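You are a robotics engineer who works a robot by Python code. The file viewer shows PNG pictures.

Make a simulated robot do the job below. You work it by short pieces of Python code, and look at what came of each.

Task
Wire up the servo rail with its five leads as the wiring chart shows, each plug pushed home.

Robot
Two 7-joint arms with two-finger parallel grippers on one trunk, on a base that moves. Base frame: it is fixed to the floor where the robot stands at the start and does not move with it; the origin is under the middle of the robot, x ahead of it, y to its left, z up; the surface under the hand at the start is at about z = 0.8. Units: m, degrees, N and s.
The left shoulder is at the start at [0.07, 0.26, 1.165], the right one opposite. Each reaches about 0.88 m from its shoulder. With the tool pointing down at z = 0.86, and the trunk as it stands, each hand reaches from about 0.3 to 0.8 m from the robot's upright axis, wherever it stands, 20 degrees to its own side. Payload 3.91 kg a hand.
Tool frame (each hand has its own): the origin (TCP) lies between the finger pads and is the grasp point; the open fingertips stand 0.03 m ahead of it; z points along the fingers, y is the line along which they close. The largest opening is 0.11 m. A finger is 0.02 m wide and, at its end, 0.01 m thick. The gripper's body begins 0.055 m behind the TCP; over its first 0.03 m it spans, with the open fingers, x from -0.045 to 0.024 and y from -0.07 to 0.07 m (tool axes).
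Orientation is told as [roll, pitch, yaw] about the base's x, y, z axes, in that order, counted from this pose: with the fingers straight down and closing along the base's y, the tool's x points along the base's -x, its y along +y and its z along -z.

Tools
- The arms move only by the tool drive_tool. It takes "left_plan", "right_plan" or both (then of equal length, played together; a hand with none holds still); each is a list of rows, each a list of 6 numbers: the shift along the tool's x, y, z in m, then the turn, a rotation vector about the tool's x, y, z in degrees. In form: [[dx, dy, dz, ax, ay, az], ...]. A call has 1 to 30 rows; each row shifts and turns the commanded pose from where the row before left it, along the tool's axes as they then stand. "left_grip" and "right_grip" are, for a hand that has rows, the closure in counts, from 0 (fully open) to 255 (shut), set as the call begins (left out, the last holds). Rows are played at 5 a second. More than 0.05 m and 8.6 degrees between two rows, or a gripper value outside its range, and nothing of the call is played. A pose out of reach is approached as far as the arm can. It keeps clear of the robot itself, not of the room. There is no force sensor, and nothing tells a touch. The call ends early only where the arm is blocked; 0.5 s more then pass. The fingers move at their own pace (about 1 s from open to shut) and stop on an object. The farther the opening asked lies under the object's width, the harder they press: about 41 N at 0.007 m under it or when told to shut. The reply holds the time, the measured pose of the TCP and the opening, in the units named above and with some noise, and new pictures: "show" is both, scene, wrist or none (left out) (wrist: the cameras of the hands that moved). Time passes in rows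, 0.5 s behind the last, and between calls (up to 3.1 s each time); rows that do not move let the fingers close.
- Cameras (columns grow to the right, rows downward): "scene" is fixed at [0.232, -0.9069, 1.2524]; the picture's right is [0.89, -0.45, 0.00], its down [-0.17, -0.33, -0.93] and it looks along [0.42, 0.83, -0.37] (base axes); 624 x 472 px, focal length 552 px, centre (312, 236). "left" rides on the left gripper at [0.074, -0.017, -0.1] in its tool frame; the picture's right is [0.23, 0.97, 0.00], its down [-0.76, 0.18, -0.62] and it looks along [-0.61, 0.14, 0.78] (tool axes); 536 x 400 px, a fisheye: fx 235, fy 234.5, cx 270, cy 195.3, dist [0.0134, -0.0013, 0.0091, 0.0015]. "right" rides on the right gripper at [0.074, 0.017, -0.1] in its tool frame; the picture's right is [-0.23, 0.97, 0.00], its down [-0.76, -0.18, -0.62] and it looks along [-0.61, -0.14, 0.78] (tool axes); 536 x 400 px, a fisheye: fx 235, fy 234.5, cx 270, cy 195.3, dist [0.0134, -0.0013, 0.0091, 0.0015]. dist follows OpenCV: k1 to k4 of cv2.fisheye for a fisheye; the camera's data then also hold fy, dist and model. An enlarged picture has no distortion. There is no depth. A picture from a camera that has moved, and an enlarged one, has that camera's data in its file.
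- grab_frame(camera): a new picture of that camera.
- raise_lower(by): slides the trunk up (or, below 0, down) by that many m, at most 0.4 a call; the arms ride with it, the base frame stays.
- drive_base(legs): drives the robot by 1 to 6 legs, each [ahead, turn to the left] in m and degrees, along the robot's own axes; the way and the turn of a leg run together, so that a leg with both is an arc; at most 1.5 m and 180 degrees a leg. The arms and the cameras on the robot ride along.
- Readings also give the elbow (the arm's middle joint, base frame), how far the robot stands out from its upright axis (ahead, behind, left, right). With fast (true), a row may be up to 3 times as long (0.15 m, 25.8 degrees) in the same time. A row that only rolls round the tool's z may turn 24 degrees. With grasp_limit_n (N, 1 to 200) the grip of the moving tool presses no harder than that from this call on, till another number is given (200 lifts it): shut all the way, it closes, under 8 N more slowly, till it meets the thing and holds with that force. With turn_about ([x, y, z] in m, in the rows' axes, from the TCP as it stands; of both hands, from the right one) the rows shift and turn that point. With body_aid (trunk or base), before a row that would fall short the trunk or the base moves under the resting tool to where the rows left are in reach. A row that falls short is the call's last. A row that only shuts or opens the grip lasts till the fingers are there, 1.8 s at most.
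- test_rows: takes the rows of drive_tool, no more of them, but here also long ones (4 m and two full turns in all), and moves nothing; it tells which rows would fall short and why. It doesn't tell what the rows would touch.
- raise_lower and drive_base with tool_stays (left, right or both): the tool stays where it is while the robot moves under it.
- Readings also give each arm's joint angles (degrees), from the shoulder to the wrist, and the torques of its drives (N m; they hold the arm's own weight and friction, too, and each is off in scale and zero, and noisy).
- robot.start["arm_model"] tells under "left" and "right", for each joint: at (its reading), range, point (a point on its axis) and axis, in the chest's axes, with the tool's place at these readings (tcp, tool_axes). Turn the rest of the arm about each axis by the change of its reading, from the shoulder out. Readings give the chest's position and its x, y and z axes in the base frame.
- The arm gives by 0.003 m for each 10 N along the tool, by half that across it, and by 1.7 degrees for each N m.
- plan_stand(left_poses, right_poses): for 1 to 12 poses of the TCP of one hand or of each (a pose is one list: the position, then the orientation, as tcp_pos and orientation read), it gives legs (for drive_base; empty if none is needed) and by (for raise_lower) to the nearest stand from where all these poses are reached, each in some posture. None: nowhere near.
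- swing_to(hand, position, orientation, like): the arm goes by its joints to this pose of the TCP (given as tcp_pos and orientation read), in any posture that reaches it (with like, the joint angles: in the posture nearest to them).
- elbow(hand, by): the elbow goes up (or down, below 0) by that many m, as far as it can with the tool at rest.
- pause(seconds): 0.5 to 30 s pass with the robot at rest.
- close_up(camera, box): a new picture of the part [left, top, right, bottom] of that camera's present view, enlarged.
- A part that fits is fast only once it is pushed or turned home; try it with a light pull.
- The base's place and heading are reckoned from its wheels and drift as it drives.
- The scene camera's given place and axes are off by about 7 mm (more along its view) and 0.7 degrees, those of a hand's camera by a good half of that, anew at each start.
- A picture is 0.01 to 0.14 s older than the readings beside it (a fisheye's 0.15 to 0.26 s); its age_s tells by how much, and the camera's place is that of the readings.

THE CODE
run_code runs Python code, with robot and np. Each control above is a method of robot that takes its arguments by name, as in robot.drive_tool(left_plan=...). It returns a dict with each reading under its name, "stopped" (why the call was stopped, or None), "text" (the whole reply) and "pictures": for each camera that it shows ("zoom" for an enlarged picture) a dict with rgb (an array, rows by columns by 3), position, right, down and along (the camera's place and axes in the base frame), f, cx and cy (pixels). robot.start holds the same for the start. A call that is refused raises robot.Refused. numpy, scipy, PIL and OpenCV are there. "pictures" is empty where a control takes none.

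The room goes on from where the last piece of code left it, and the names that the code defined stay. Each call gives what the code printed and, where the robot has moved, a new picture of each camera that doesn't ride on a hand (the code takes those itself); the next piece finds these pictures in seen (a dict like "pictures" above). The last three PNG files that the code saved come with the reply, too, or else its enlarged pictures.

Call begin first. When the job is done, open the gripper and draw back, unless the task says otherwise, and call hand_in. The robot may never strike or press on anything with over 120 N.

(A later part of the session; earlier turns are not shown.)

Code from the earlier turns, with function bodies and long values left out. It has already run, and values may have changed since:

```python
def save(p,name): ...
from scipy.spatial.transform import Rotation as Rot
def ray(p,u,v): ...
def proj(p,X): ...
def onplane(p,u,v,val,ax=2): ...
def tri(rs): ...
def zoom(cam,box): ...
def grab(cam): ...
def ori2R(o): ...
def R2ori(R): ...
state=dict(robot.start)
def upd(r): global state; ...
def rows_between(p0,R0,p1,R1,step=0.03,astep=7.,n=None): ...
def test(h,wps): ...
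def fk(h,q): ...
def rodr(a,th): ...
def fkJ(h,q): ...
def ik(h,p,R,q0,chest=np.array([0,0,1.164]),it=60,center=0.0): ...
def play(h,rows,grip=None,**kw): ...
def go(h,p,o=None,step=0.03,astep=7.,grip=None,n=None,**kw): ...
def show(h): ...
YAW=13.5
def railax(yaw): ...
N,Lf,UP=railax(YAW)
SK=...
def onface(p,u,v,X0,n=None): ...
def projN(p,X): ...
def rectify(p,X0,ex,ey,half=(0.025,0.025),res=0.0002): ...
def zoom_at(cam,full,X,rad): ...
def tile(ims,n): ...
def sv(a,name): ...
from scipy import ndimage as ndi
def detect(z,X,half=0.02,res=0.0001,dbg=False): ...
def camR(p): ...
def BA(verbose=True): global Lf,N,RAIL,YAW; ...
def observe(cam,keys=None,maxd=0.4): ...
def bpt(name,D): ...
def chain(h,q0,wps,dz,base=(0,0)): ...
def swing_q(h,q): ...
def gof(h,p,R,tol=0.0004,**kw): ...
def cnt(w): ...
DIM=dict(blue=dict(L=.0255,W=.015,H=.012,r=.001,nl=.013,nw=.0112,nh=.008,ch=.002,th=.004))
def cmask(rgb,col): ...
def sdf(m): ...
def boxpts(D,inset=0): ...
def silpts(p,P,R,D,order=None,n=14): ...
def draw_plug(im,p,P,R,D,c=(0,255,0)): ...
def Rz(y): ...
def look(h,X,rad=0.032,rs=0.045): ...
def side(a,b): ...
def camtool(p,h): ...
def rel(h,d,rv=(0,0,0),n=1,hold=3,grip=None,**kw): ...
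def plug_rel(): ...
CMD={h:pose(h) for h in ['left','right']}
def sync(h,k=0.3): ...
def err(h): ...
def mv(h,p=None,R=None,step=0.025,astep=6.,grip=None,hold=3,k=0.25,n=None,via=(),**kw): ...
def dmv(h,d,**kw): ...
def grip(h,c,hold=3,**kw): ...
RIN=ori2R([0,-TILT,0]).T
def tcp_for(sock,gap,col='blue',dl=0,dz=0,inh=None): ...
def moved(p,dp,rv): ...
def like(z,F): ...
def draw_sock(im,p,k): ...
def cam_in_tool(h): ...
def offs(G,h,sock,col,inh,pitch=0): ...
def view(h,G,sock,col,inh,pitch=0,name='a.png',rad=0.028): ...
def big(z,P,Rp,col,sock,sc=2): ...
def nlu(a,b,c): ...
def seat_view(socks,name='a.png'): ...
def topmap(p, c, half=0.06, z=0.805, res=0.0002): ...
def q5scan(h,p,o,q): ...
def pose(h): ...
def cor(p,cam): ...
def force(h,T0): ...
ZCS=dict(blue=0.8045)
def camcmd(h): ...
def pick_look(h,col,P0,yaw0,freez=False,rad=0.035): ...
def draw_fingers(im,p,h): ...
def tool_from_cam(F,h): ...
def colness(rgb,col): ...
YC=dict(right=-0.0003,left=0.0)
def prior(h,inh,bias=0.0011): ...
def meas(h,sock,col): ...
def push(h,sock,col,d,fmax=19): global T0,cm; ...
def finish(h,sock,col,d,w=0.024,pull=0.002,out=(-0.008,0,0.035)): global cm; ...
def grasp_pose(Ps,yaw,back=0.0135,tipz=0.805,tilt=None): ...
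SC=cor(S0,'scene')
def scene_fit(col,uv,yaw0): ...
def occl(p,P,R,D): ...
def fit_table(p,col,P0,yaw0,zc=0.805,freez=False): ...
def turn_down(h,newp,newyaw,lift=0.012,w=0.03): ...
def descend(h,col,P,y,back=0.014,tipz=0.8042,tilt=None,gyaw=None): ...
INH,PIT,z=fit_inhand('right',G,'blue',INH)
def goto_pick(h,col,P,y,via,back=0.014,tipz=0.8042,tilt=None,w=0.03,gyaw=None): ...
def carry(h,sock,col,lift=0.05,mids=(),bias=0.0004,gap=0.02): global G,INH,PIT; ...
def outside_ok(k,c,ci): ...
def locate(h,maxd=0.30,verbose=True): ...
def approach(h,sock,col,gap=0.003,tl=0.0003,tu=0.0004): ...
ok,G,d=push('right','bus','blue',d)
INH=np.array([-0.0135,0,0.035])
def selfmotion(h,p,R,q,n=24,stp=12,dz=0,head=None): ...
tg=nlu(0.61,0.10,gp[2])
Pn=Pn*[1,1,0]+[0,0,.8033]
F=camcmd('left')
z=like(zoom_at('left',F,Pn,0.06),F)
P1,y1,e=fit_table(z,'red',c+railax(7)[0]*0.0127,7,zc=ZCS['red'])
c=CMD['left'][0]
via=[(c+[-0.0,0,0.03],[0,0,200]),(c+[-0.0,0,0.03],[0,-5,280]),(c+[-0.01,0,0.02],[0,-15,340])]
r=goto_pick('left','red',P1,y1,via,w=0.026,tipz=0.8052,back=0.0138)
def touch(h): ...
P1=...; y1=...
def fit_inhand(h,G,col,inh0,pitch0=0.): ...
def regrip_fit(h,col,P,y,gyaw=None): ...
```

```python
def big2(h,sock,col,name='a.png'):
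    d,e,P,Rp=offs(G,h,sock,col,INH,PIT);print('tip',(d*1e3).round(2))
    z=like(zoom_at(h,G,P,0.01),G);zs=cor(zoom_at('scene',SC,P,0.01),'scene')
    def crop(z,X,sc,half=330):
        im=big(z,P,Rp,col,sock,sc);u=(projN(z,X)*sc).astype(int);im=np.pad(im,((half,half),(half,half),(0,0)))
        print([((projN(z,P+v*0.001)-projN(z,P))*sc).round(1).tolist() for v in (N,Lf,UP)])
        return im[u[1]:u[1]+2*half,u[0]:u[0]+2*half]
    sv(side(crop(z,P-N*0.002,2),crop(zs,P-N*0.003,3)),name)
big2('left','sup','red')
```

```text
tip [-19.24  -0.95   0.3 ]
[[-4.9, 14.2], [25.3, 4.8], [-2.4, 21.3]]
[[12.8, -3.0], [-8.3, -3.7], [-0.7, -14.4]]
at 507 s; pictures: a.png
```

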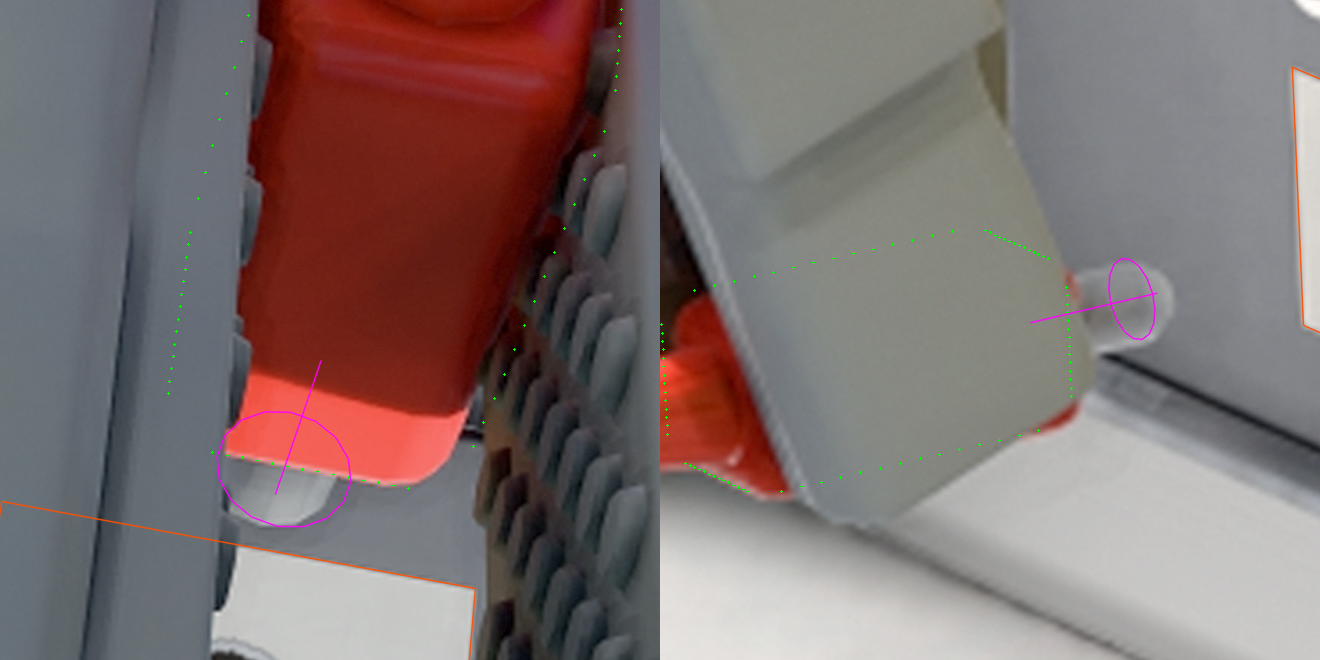

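```python
def tweak(h,n,l,u):
    global INH
    t,R=tool_from_cam(G,h);INH=INH+R.T@nlu(n,l,u)*1e-3;print('INH',INH*1e3,'up',INH@RIN[:,2]*1e3)
tweak('left',0.38,-0.65,-0.28);YC['left']=-0.00065
G,d,e=approach('left','sup','red',gap=0.0025,tl=0.00025,tu=0.0003)
big2('left','sup','red')
```

```text
INH [-12.2212  -0.6509  34.1025] up -27.8659999476247
tip [-2.81 -0.49 -0.06] [-0.1  0.2  0.1]
tip [-2.68  0.86 -0.44] [-0.1  0.3  0.1]
tip [-2.96 -0.16  0.04] [-0.1  0.3  0. ]
tip [-2.96 -0.16  0.04]
[[-4.7, 14.1], [25.3, 4.8], [-2.5, 21.2]]
[[12.6, -3.0], [-8.4, -3.7], [-0.6, -14.3]]
at 510 s; pictures: scene, a.png
```

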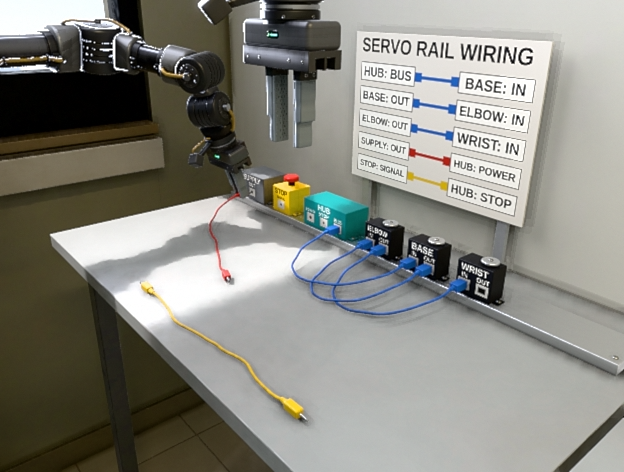

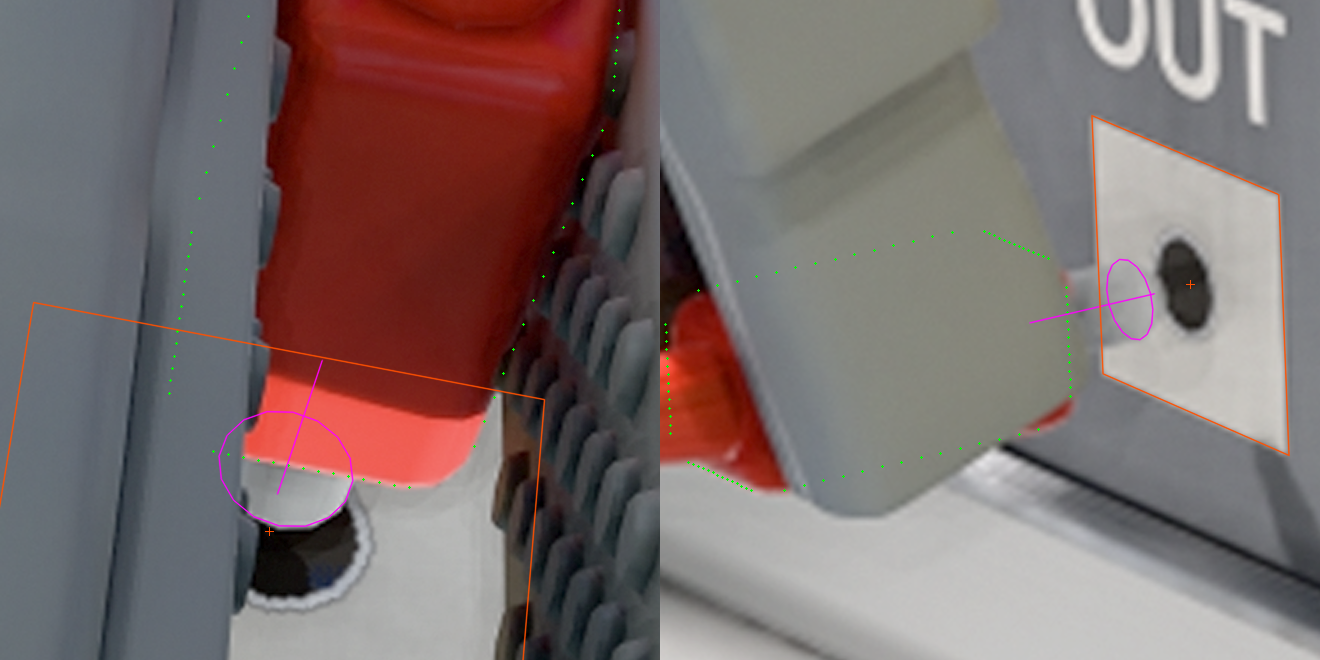

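```python
ok,G,d=push('left','sup','red',d);print(ok)
d,e=view('left',G,'sup','red',INH,PIT,name='b.png')
```

```text
cmd 2.0 tip [-0.2  1.1  0.9] [ 0.1 -0.   0.4] F [ 1.4 -2.5  0.1]
cmd 5.0 tip [2.1 0.6 0.3] [0.1 0.7 0.1] F [ 6.7 -2.5  2. ]
cmd 8.0 tip [ 4.3  0.3 -0. ] [0.1 0.6 0. ] F [ 8.3 -1.3  0.9]
cmd 11.0 tip [4.9 0.6 0.4] [0.1 1.  0.1] F [12.  -1.2  3. ]
cmd 13.0 tip [8.6 0.5 0.3] [0.1 0.7 0.2] F [10.6 -2.9  0.6]
cmd 15.0 tip [9.3 0.4 0.1] [0.1 0.9 0.1] F [13.5 -4.6 -0.3]
cmd 17.0 tip [9.1 0.6 0.2] [0.2 1.1 0.1] F [17.1 -3.3  2.4]
True
tip-socket NLU mm [9.13 0.55 0.23] rpy [0.2 1.1 0.1]
at 520 s; pictures: scene, b.png
```

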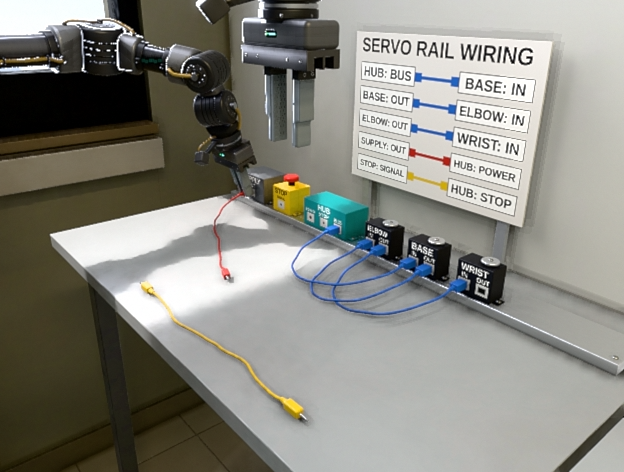

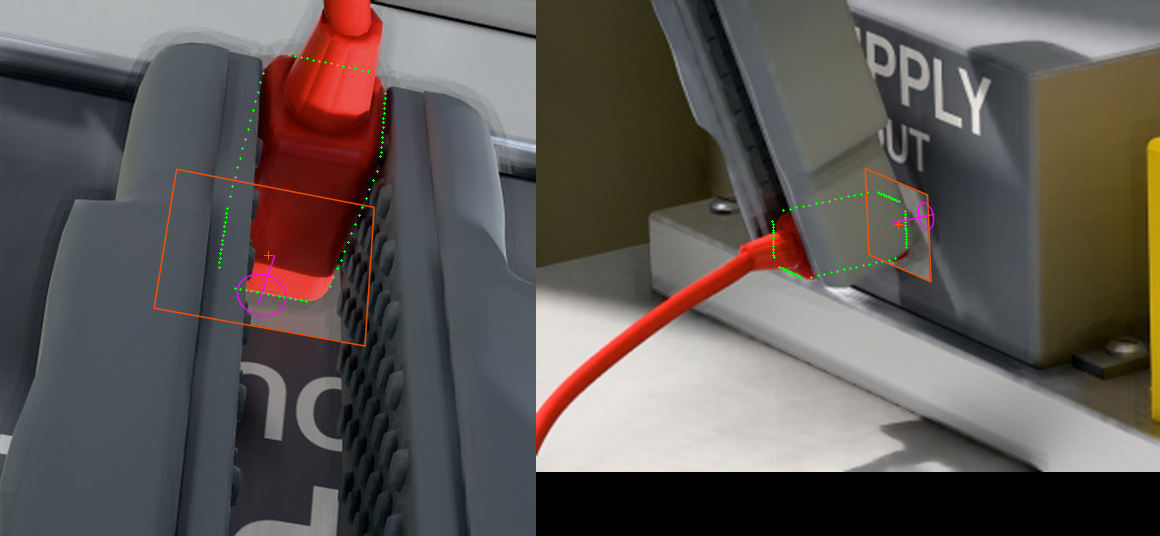

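```python
finish('left','sup','red',d,w=0.022)
seat_view([('sup','red')])
G=locate('left');z=like(zoom_at('left',G,SK['sup']-N*0.01,0.025),G);sv(big(z,SK['sup'],Rz(YAW),'red','sup',1),'b.png')
```

```text
cmd 7.1 tip [9.1 0.4 0.2] [-0.  -0.   0.2] F [-7.1 -1.9  3.3]
cmd 11.1 tip [8.9 0.7 0.4] [0.  0.4 0.2] F [ 6.  -1.6  1.5]
left [0.6532 0.2697 0.8971] [-0.2, -20.0, 12.6] w 0.0217 q [96.3, 21.0, -104.9, 76.0, -69.7, -8.8, 152.1] t 525.9
locate {'sup': 38, 'stop': 48} shift NLU [-0.5 -1.4  1.6] rot [-0.12  0.06 -0.02] med 0.037
at 526 s; pictures: scene, a.png, b.png
```

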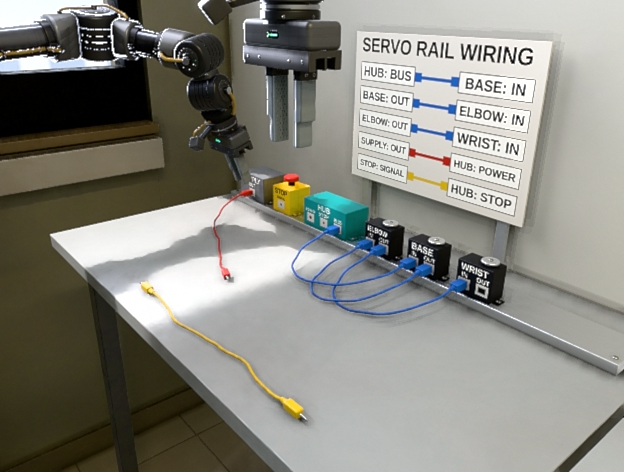

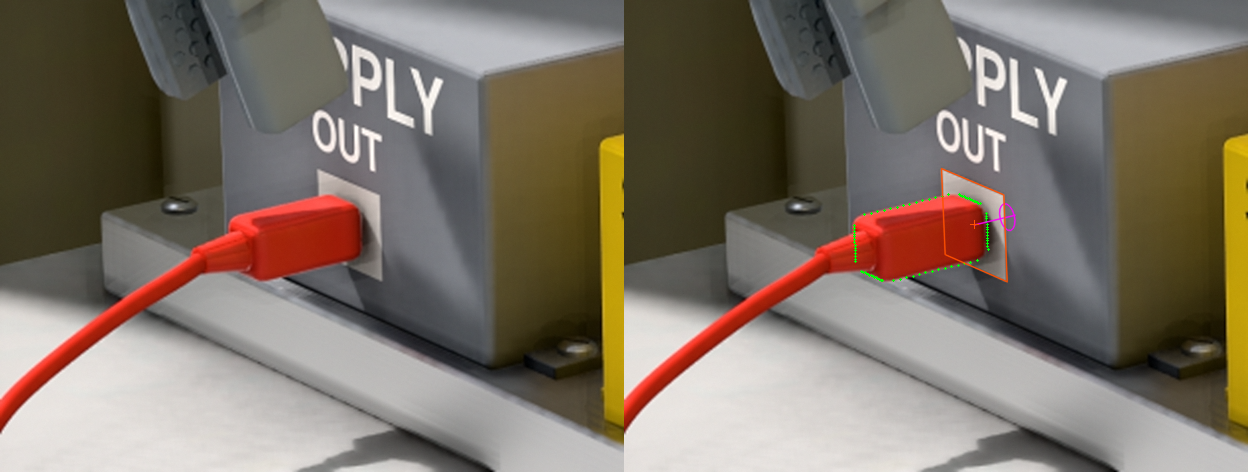

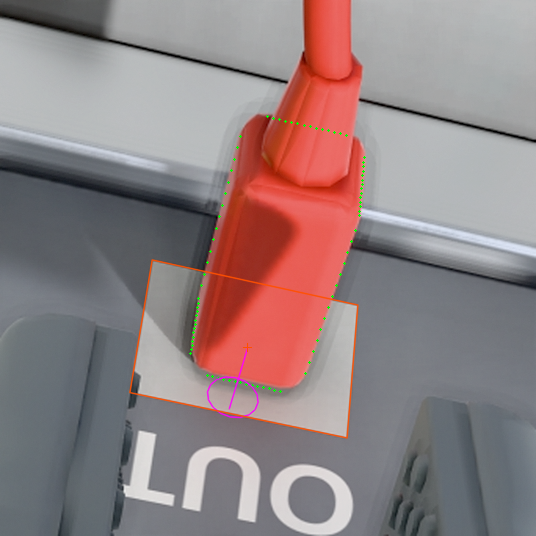

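```python
P1,y1,im=scene_fit('red',(226,274),-100);sv(im,'b.png')
gp,gR=grasp_pose(P1,y1,0.0138,0.804);p,R=tcp_for('pw',0.02,'red');c,Rc=CMD['left']
via=[(c+nlu(-0.05,0,0.04),R2ori(Rc)),([0.55,0.1,0.93],[0,-20,-50])]
print(test('left',via+[(gp+[0,0,.03],R2ori(gR)),(gp,R2ori(gR)),(gp+[0,0,.04],R2ori(gR)),([0.58,0.03,0.88],[0,-20,-40]),(p-N*0.03+[0,0,0.03],R2ori(R)),(p,R2ori(R)),(p+N*0.038,R2ori(R))]))
for k_ in('pw','hs'):
    selfmotion('left',tcp_for(k_,0.0,'red')[0],R,[92,5,-103,70,-70,-14,160]);print()
```

```text
scene fit [ 0.502  -0.06    0.8033] -98.7 0.57
every row is in reach
[  97.  -19. -138.   42.  -52.   21.  169.] 0.0 [0.42 0.12 1.18]
[  95.  -18. -131.   38.  -57.   17.  163.] 0.0 [0.42 0.12 1.17]
[  93.  -18. -124.   34.  -62.   12.  157.] 0.0 [0.42 0.12 1.16]
[  91.  -18. -117.   30.  -66.    7.  151.] 0.0 [0.42 0.12 1.15]
[  89.  -18. -110.   26.  -68.    1.  145.] 0.0 [0.42 0.11 1.14]
[  88.  -19. -103.   22.  -70.   -5.  139.] 0.0 [0.42 0.11 1.14]
[ 86. -19. -95.  20. -71. -12. 134.] 0.0 [0.42 0.11 1.13]
[ 85. -18. -87.  18. -72. -19. 130.] 0.0 [0.42 0.11 1.13]
[ 84. -18. -79.  18. -72. -26. 126.] 0.0 [0.42 0.12 1.13]
[ 83. -17. -71.  19. -72. -34. 122.] 0.0 [0.42 0.12 1.12]
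[ 81. -16. -63.  20. -71. -42. 119.] 0.0 [0.42 0.13 1.11]
[ 79. -15. -55.  22. -70. -50. 115.] 0.0 [0.43 0.14 1.1 ]
[ 76. -14. -48.  25. -69. -58. 111.] 0.0 [0.43 0.15 1.09]
[ 74. -14. -41.  28. -67. -65. 107.] 0.0 [0.42 0.15 1.08]
[ 71. -14. -34.  31. -65. -72. 102.] 0.0 [0.42 0.15 1.06]
[ 68. -14. -29.  35. -61. -78.  96.] 0.0 [0.42 0.16 1.04]
[ 65. -14. -25.  39. -56. -83.  89.] 0.0 [0.41 0.16 1.03]
[ 62. -15. -22.  43. -50. -87.  82.] 0.0 [0.4  0.15 1.01]
[ 60. -15. -21.  47. -42. -89.  74.] 0.0 [0.4  0.15 1.  ]
[ 58. -15. -21.  49. -34. -91.  66.] 0.0 [0.39 0.15 0.99]
[ 56. -16. -22.  52. -25. -92.  59.] 0.0 [0.39 0.15 0.98]
[ 55. -16. -23.  53. -17. -93.  51.] 0.0 [0.38 0.14 0.97]
[ 54. -16. -25.  54.  -7. -93.  43.] 0.0 [0.38 0.14 0.97]
[ 54. -17. -26.  54.   2. -93.  36.] 0.0 [0.38 0.14 0.97]
[ 54. -17. -28.  54.  11. -93.  28.] 0.0 [0.37 0.13 0.97]
[ 54. -18. -29.  53.  20. -93.  20.] 0.0 [0.37 0.13 0.97]
[ 55. -19. -30.  51.  29. -92.  13.] 0.0 [0.37 0.12 0.98]
[ 56. -21. -30.  49.  37. -91.   5.] 0.0 [0.37 0.11 0.98]
[ 57. -22. -28.  45.  45. -89.  -3.] 0.0 [0.37 0.1  0.99]

[  92.  -23. -147.   24.  -50.   34.  171.] 0.0655 [0.41 0.1  1.14]
at 526 s; pictures: scene, b.png
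```

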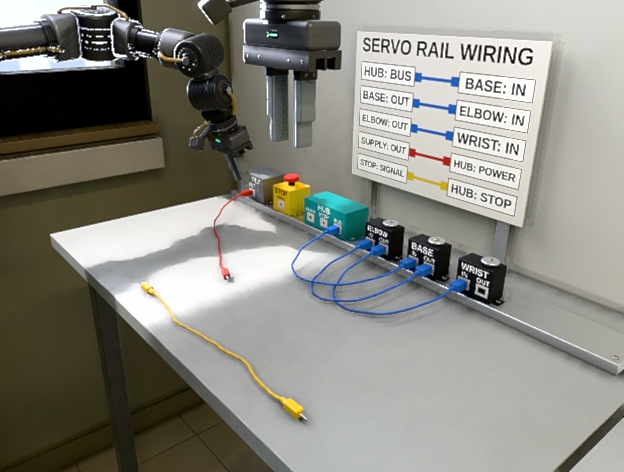

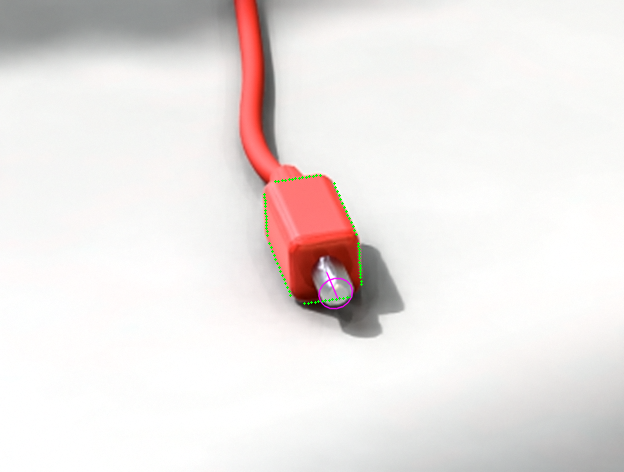

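```python
r=goto_pick('left','red',P1,y1,via,w=0.026,tipz=0.8052,back=0.0142)
if r:
    P1,y1,INH0=r;touch('left')
    dmv('left',[0,0,0.001],k=0,hold=4)
    INH0=regrip_fit('left','red',P1,y1)
```

```text
every row is in reach
left [ 0.5041 -0.0346  0.8639] [-0.2, -20.2, -98.3] w 0.0255 q [95.5, -1.5, -109.0, 83.9, -52.0, 13.4, 75.3] t 531.8
fit [ 0.5015 -0.0634  0.8033] -97.3 0.89
(array([-0.9, -0.6,  0.5]), array([-0.1,  0.1, -0.4]))
fit [ 0.5012 -0.0628  0.8033] -96.9 0.85
(array([-0.2, -0.1,  0.8]), array([ 0. ,  0.1, -0.4]))
final fit [ 0.5007 -0.0629  0.8028] -97.1 0.73 inh [-12.6778  -0.5514  37.1684]
tipz 0.8044 [ 0.9 -1.5 -1.7] [-0.3 -0.1  1.7]
tipz 0.8036 [ 0.8 -1.4 -1.4] [-0.5 -1.3 -0.1]
tipz 0.8028 [ 0.2 -0.3 -2.5] [-0.8 -1.3 -0.4]
fit [ 0.5003 -0.0633  0.8022] -97.8 0.75 inh [-13.3784  -0.883   36.5551] up -29.774876576176055
at 539 s; pictures: scene, a.png
```

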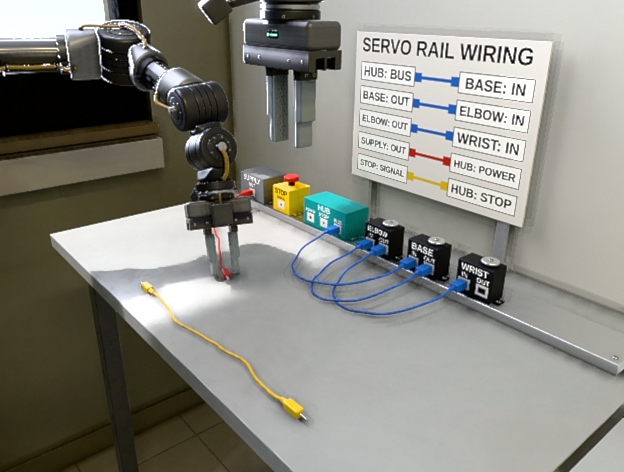

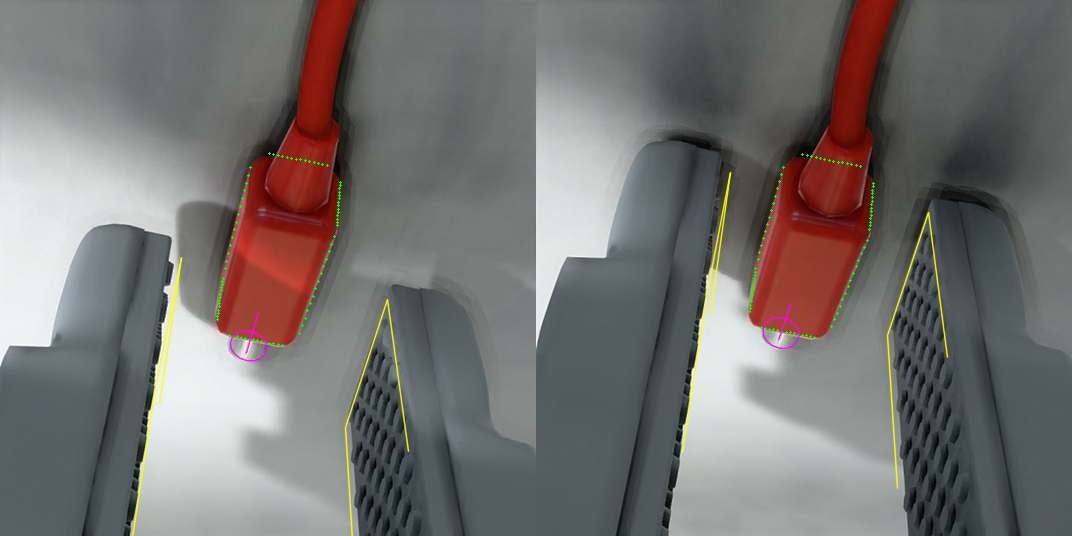

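```python
def touch_cam(h,col,P,y,gyaw=None,n=5):
    T0=np.array(state[h+'_joint torques']);inh=regrip_fit(h,col,P,y,gyaw);ct=cam_in_tool(h)[0]
    ang=lambda q:np.arctan2(*((q-ct)[[0,2]]*[-1,1]))*0.16/0.8
    for i in range(n):
        dmv(h,[0,0,-0.001],k=0,hold=4);new=regrip_fit(h,col,P,y,gyaw);m=ang(new)-ang(inh);inh=new;f=force(h,T0)
        print('   moved',round(m*1e3,2),'F',f)
        if m<0.0003 and f[2]<-2: break
    dmv(h,[0,0,0.0005],k=0,hold=4);return regrip_fit(h,col,P,y,gyaw)
INH0=touch_cam('left','red',P1,y1)
```

```text
fit [ 0.5003 -0.0632  0.8023] -97.8 0.79 inh [-13.3354  -0.8994  36.4994] up -29.73726550780531
fit [ 0.5002 -0.063   0.8022] -97.8 0.73 inh [-13.4161  -1.0118  35.5487] up -28.81623723822169
   moved 0.79 F [-0.6  0.9  0.2]
fit [ 0.5002 -0.063   0.8012] -97.8 0.71 inh [-13.4379  -1.007   35.5672] up -28.826186065700092
   moved 0.01 F [ 1.2 -0.7 -4.1]
fit [ 0.5002 -0.0631  0.8016] -97.8 0.69 inh [-13.5013  -1.0073  35.6544] up -28.88640597348624
at 542 s; pictures: scene, 1707_zoom.png, 1710_zoom.png, 1713_zoom.png
```

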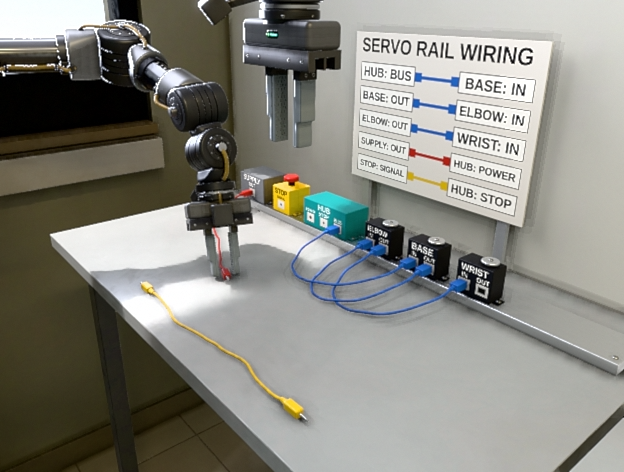

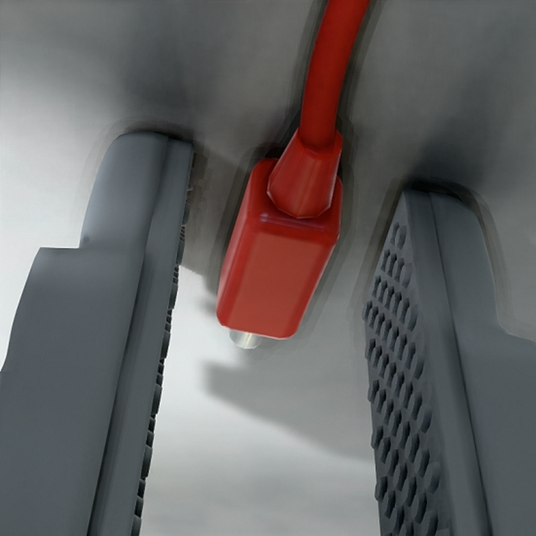

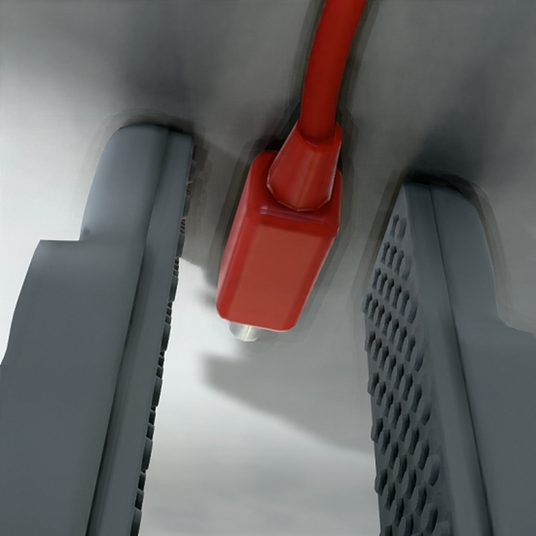

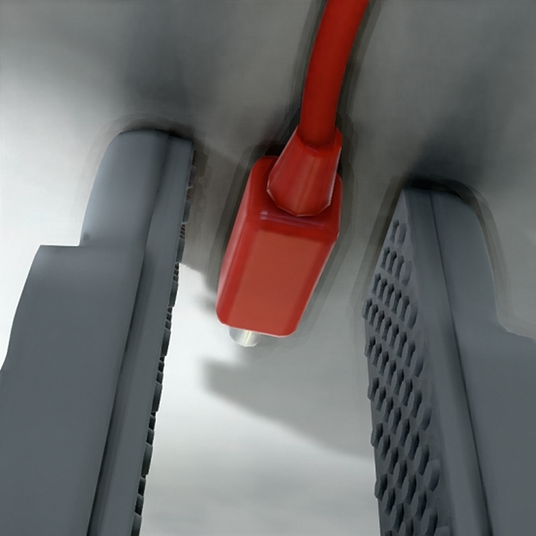

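```python
carry('left','pw','red',lift=0.04,mids=[([0.58,0.03,0.88],[0,-20,-40])],bias=0.0014)
big2('left','pw','red','c.png')
```

```text
left [ 0.5046 -0.0382  0.8315] [0.0, -20.1, -96.8] w 0.0106 q [91.8, -2.3, -110.1, 82.1, -50.8, 10.2, 75.1] t 544.1
every row is in reach
left [0.6769 0.0517 0.8643] [0.3, -20.2, 12.3] w 0.0107 q [89.9, -13.3, -105.0, 40.4, -70.8, -6.7, 151.9] t 552.1
(array([-0.5, -0.7,  0.8]), array([ 0.2, -0.1, -0.1]))
locate {'sup': 34, 'stop': 48, 'pw': 23, 'hs': 48, 'bus': 30, 'ein': 30, 'eout': 21} shift NLU [ 1.2 -0.5  1.4] rot [-0.07  0.1   0.03] med 0.04
inhand [-13.18  -0.65  34.17] front edge shift 0.6 up -27.6
tip-socket NLU mm [-19.43  -1.66   1.88] rpy [ 0.1 -0.1  0. ]
tip [-19.43  -1.66   1.88]
[[-4.6, 13.9], [25.2, 4.7], [-2.5, 21.3]]
[[13.4, -3.9], [-10.7, -4.8], [-0.1, -16.1]]
at 552 s; pictures: scene, a.png, b.png, c.png
```

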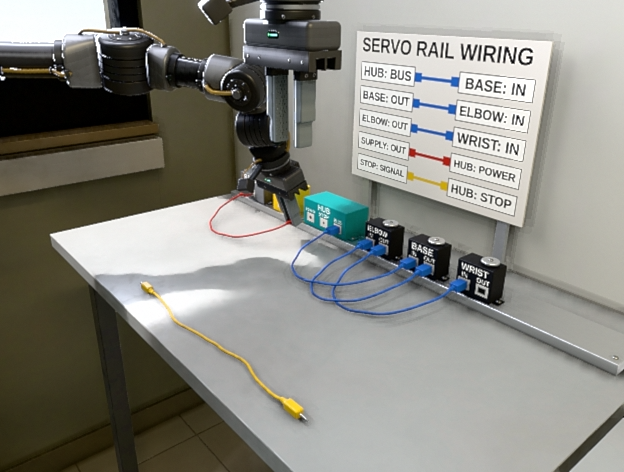

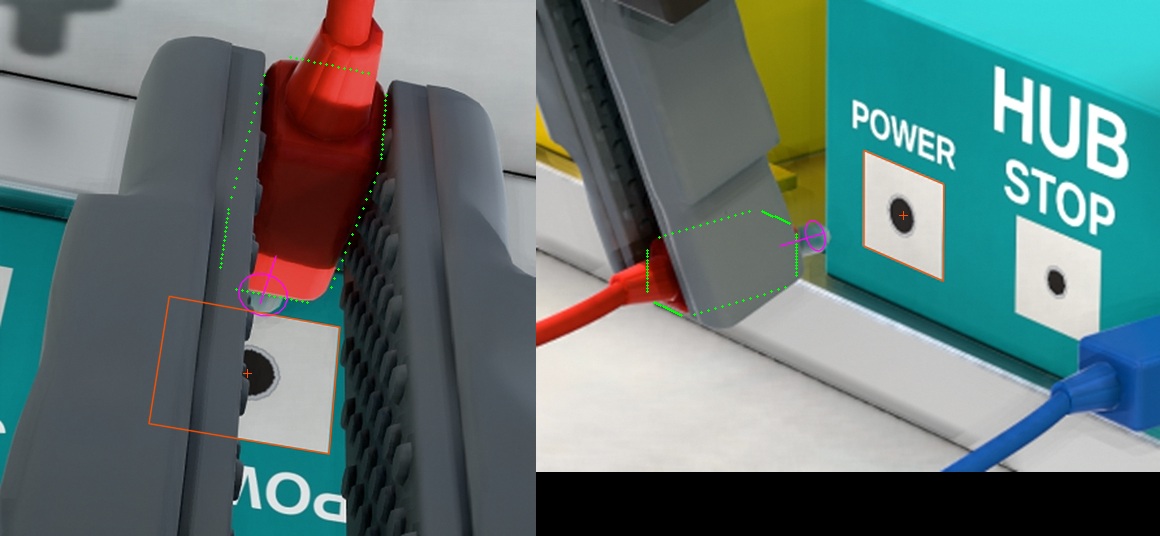

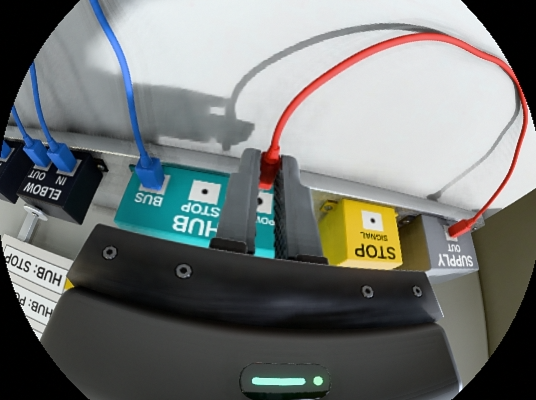

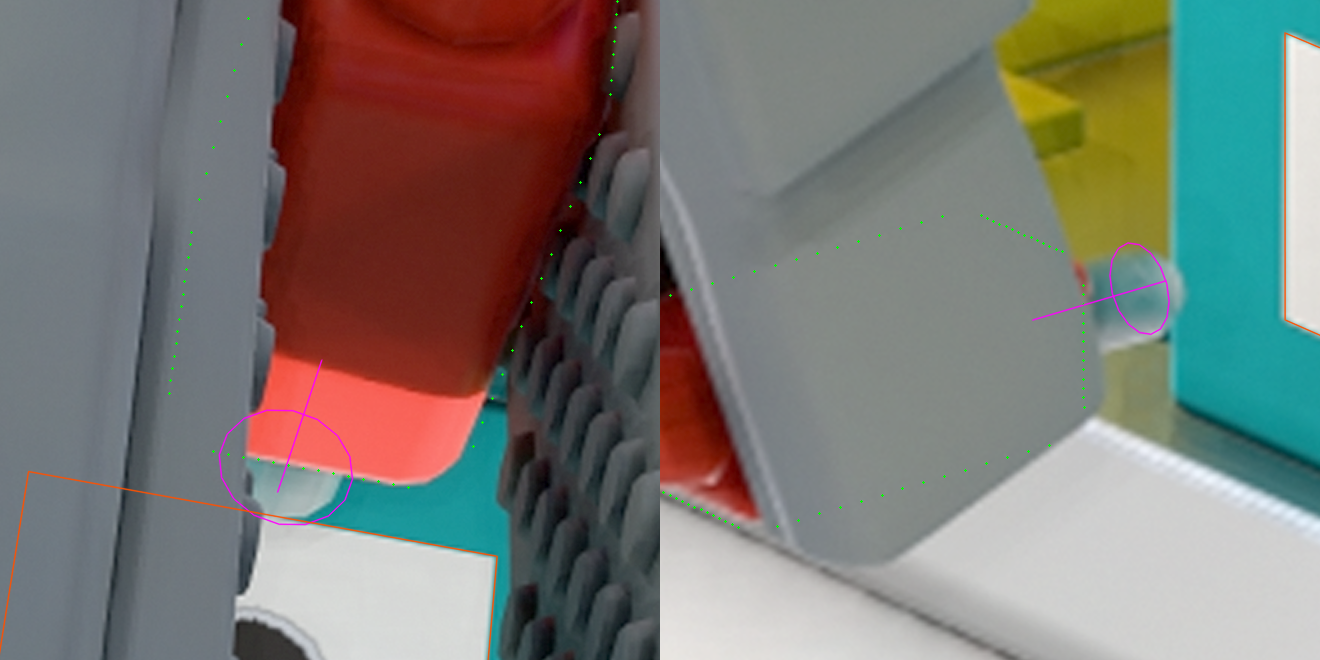

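```python
tweak('left',0.45,-0.33,-0.39);PIT=1.5
mv('left',CMD['left'][0],Rot.from_rotvec(-Lf*np.radians(1.7)).as_matrix()@CMD['left'][1],k=0)
G,d,e=approach('left','pw','red',gap=0.003,tl=0.00025,tu=0.0003)
big2('left','pw','red')
```

```text
INH [-13.4734  -0.9805  34.6907] up -27.990401229494463
tip [-2.85 -0.89 -0.11] [-0.1 -0.2 -0. ]
tip [-3.41 -0.23 -0.33] [-0.1 -0.3  0. ]
tip [-3.51 -0.37 -0.39] [-0.1 -0.3  0. ]
tip [-3.31  0.48  0.09] [-0.1 -0.3  0. ]
tip [-3.27  0.42 -0.23] [-0.1 -0.3  0. ]
tip [-3.27  0.42 -0.23]
[[-4.5, 13.2], [25.1, 4.7], [-2.7, 21.6]]
[[13.2, -3.9], [-10.7, -4.7], [-0.0, -15.9]]
at 559 s; pictures: scene, a.png
```

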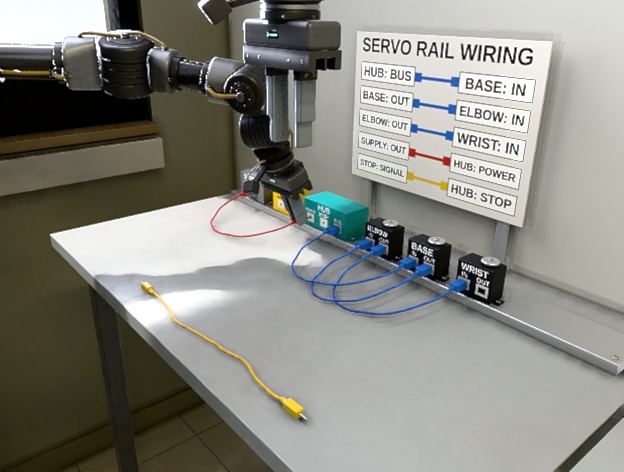

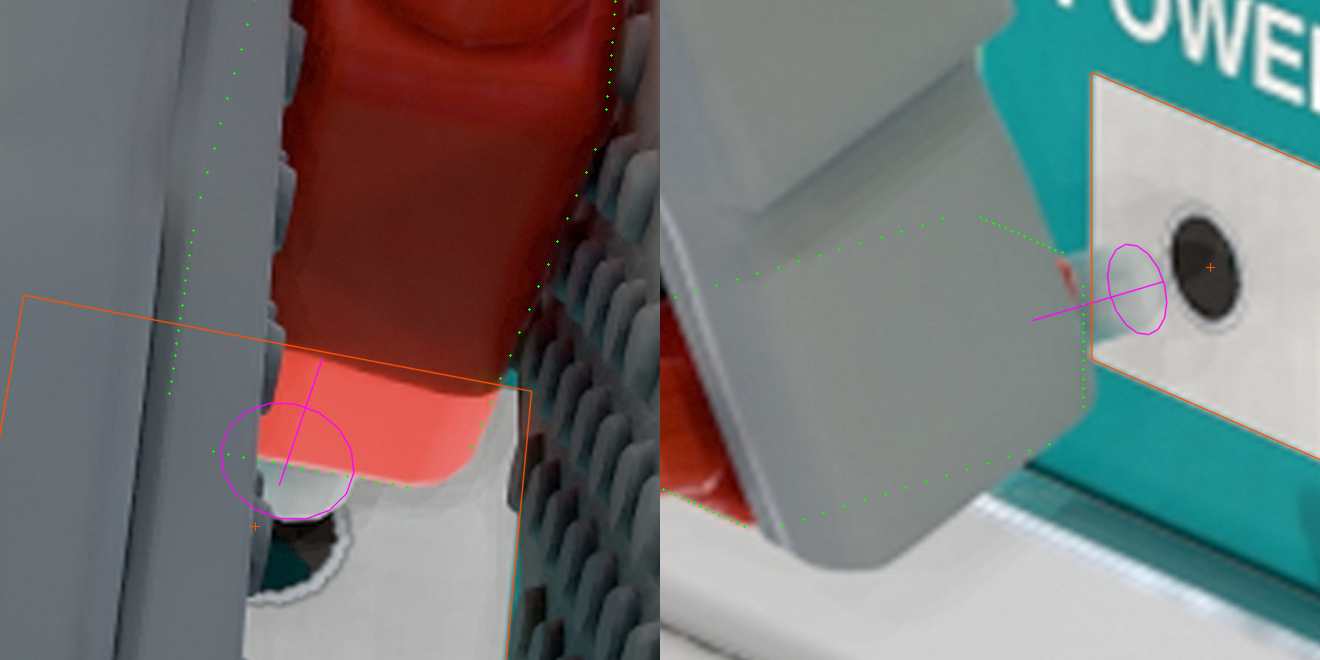

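```python
ok,G,d=push('left','pw','red',d);print(ok);show('left')
d,e=view('left',G,'pw','red',INH,PIT,name='b.png')
```

```text
cmd 1.7 tip [ 1.2 -0.1 -0.4] [-0.1 -0.3 -0. ] F [ 1.7  0.4 -0.5]
cmd 4.7 tip [ 3.1 -0.1 -0.3] [-0.2 -0.1 -0.1] F [ 5.3  1.4 -0.3]
cmd 7.7 tip [ 4.5 -0.1 -0.3] [-0.1  0.1 -0.1] F [ 8.6 -0.1  0.4]
cmd 10.7 tip [ 7.6 -0.1 -0.3] [-0.1  0.2 -0. ] F [ 9.8 -1.  -0.2]
cmd 13.7 tip [ 9.8 -0.1 -0.3] [-0.1  0.4  0.1] F [12.5 -0.9 -0.7]
cmd 15.7 tip [ 9.8 -0.2 -0.3] [-0.   0.4  0.1] F [15.7 -2.5 -2.8]
cmd 17.7 tip [ 9.9 -0.2 -0.3] [-0.   0.7  0. ] F [20.1 -2.  -3.9]
True
left [0.7052 0.0588 0.8621] [0.3, -21.0, 12.3] w 0.0107 q [87.7, -21.4, -114.3, 18.5, -66.5, 5.2, 142.1] t 568.8
tip-socket NLU mm [ 9.87 -0.2  -0.33] rpy [-0.   0.7  0. ]
at 569 s; pictures: scene, b.png
```

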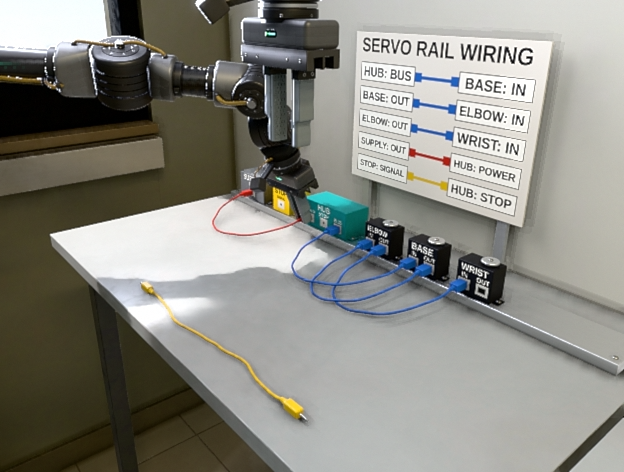

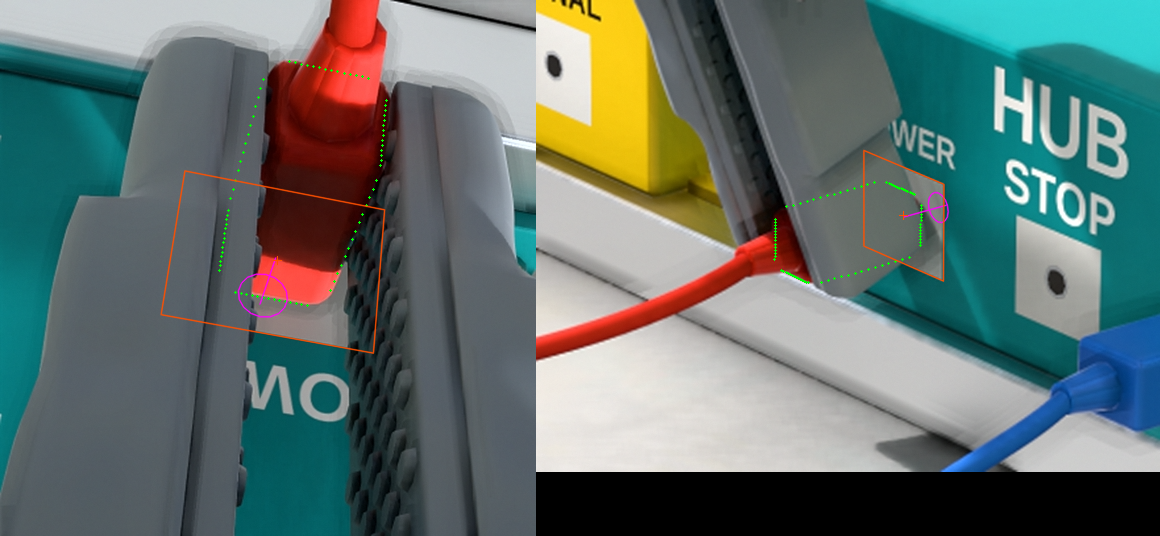

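```python
finish('left','pw','red',d,w=0.022,out=(-0.013,0,0.035))
seat_view([('pw','red')])
G=locate('left');z=like(zoom_at('left',G,SK['pw']-N*0.01,0.025),G);sv(big(z,SK['pw'],Rz(YAW),'red','pw',1),'b.png')
```

```text
cmd 7.9 tip [ 9.7 -0.2 -0.2] [-0.2 -0.6 -0.1] F [-2.6  2.6 -1.2]
cmd 11.9 tip [ 9.7 -0.2 -0.2] [-0.1  0.  -0.1] F [ 5.9  0.2 -0.5]
left [0.6939 0.0586 0.8963] [0.1, -21.6, 12.2] w 0.0219 q [88.6, -13.7, -89.2, 31.8, -75.6, -18.6, 139.6] t 574.8
locate {'sup': 34, 'stop': 48, 'pw': 32, 'hs': 48, 'bus': 30, 'ein': 30, 'eout': 23} shift NLU [ 0.  -0.4  1.4] rot [-0.08  0.17 -0.07] med 0.043
at 575 s; pictures: scene, a.png, b.png
```

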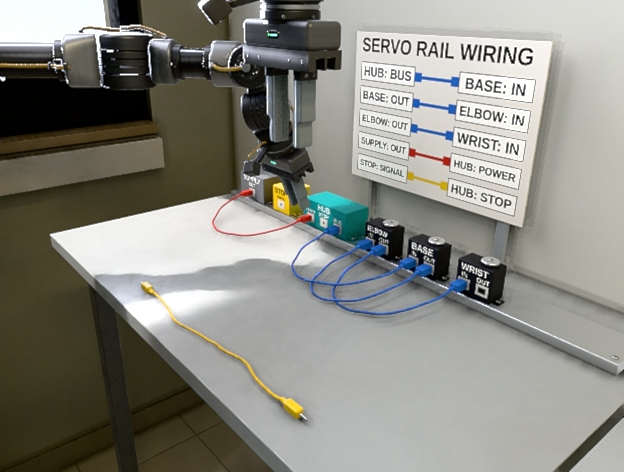

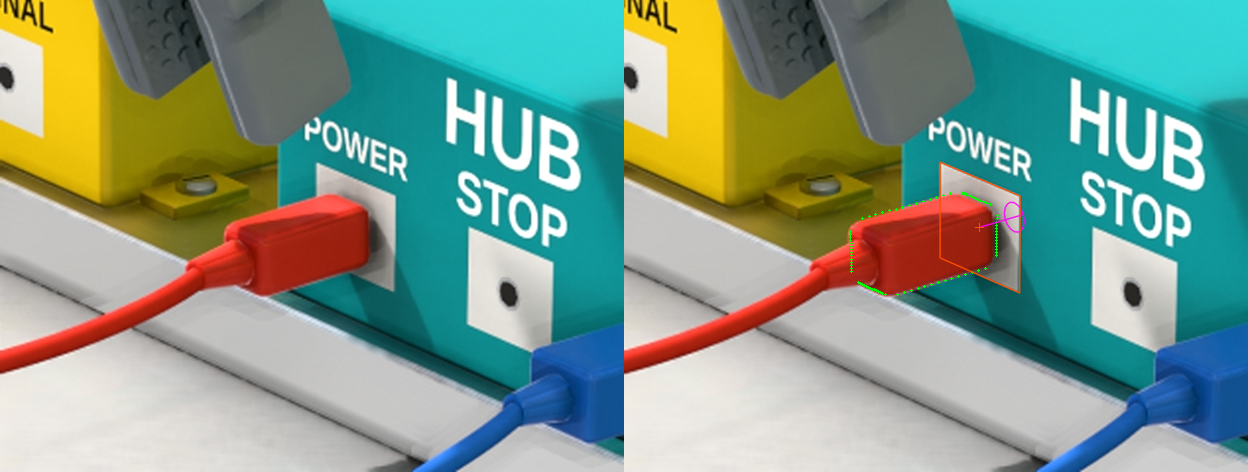

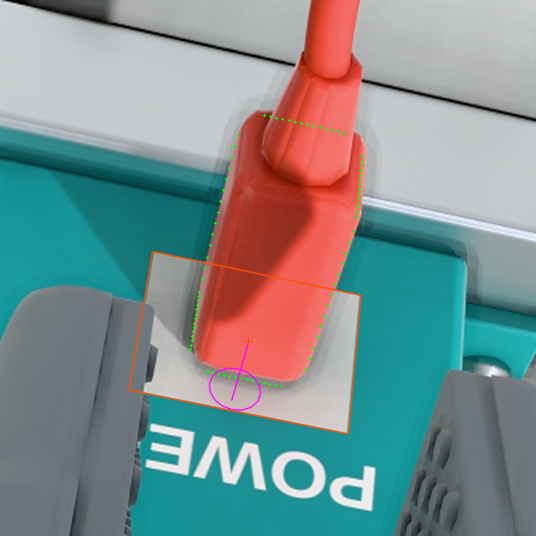

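```python
print('table corner',onplane(SC,51,236,0.798)@np.array([N,Lf]).T,'far edge',onplane(SC,140,215,0.798)@np.array([N,Lf]).T)
for uv in [(211,224),(222,233),(250,235)]: print('red loop',onplane(SC,*uv,0.812)@np.array([N,Lf]).T)
P1,y1,im=scene_fit('yellow',(148,288),103);sv(im,'b.png')
c,Rc=CMD['left'];mv('left',c+nlu(-0.06,0.02,0.035),[0,-20,5]);c,Rc=CMD['left']
gp,gR=grasp_pose(P1,y1,0.0126,0.802,'rev');INH=np.array([-0.0135,-0.0007,0.0347]);p,R=tcp_for('stop',0.02,'yellow')
via=[([0.5,0.05,0.94],[0,-10,-40])]
for n_,l_,yq in [(0.48,0.13,10),(0.48,0.13,-5),(0.47,0.05,-5),(0.47,0.05,-20)]:
    tg=nlu(n_,l_,gp[2]);gq,gQ=grasp_pose(tg+N*0.013,yq,0.014,0.804)
    print(n_,l_,yq,test('left',via+[(gp,R2ori(gR)),(tg+[0,0,.015],[0,0,215]),(tg+[0,0,.015],[0,0,140]),(tg,[0,0,140]),(tg+[0,0,.05],[0,0,220]),(tg+[0,0,.05],[0,-10,320]),(gq+[0,0,.03],R2ori(gQ)),(gq,R2ori(gQ)),(gq+[0,0,.07],R2ori(gQ)),(p+[0,0,0.04]-N*0.03,R2ori(R)),(p,R2ori(R)),(p+N*0.044,R2ori(R))]))
```

```text
table corner [0.2987 0.2383] far edge [0.4943 0.2393]
red loop [0.5743 0.0547]
red loop [ 0.5661 -0.0038]
red loop [ 0.6046 -0.0492]
scene fit [ 0.3656 -0.023   0.8028] 103.5 0.66
0.48 0.13 10 left hand would fall short: row 8, 9, 10, 11 (row 8: joint 5, 7 at its end (1 is at the shoulder); short by 0.009 m and 18.0 degrees; another posture of the arm reaches the last pose; with body_aid the robot looks for a place from which the rows are in reach)
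0.48 0.13 -5 left hand would fall short: row 8, 10, 11 (row 8: joint 7 at its end (1 is at the shoulder); short by 0.003 m and 4.0 degrees; another posture of the arm reaches the last pose; with body_aid the robot looks for a place from which the rows are in reach)
0.47 0.05 -5 left hand would fall short: row 8, 9, 10, 11 (row 8: joint 5, 7 at its end (1 is at the shoulder); short by 0.007 m and 10.0 degrees; another posture of the arm reaches the last pose; with body_aid the robot looks for a place from which the rows are in reach)
0.47 0.05 -20 every row is in reach
at 576 s; pictures: scene, b.png
```

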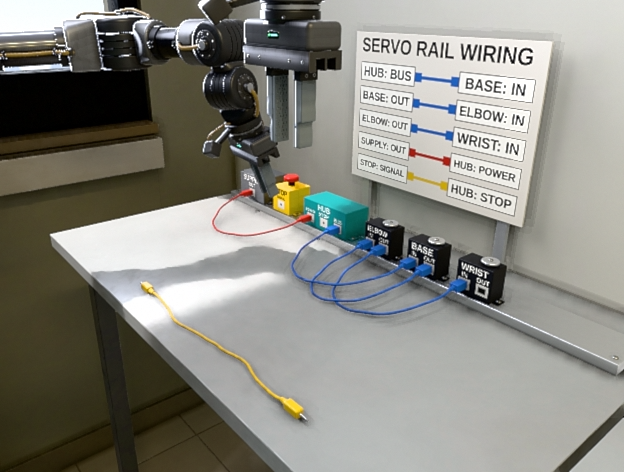

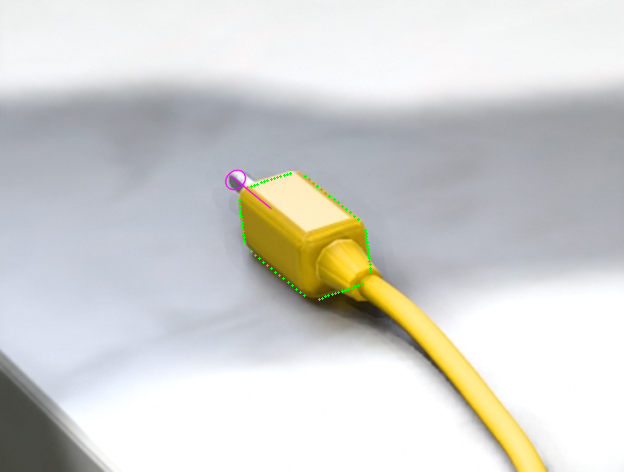

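```python
_cm=cmask
def cmask(rgb,col):
    if col!='yellow': return _cm(rgb,col)
    f=ndi.gaussian_filter(rgb.astype(float),(1,1,0));r,g,b=f[...,0],f[...,1],f[...,2]
    return ndi.binary_fill_holes((((g-b)>0.33*(g+10))|(((r-b)>50)&(r>215)))&(r>60)&(r>g*0.95))
r=goto_pick('left','yellow',P1,y1,via,back=0.0126,tipz=0.8018,tilt='rev',w=0.03)
if r: P1,y1,INH0=r
```

```text
every row is in reach
left [ 0.3683 -0.036   0.861 ] [0.0, -0.3, -76.5] w 0.0305 q [99.4, -13.7, -107.1, 104.9, -68.9, 3.7, 125.9] t 580.7
fit [ 0.3637 -0.0296  0.8028] 102.1 0.91
(array([-1.3, -0.3,  0.3]), array([-0. , -0.2, -0.3]))
fit [ 0.3633 -0.0287  0.8028] 101.6 0.66
(array([ 1.5, -0.1, -0.6]), array([-0.1, -0.2,  0.1]))
final fit [ 0.362  -0.0261  0.8084] 102.6 0.51 inh [15.3588 -0.7138 23.3857]
at 584 s; pictures: scene, a.png
```

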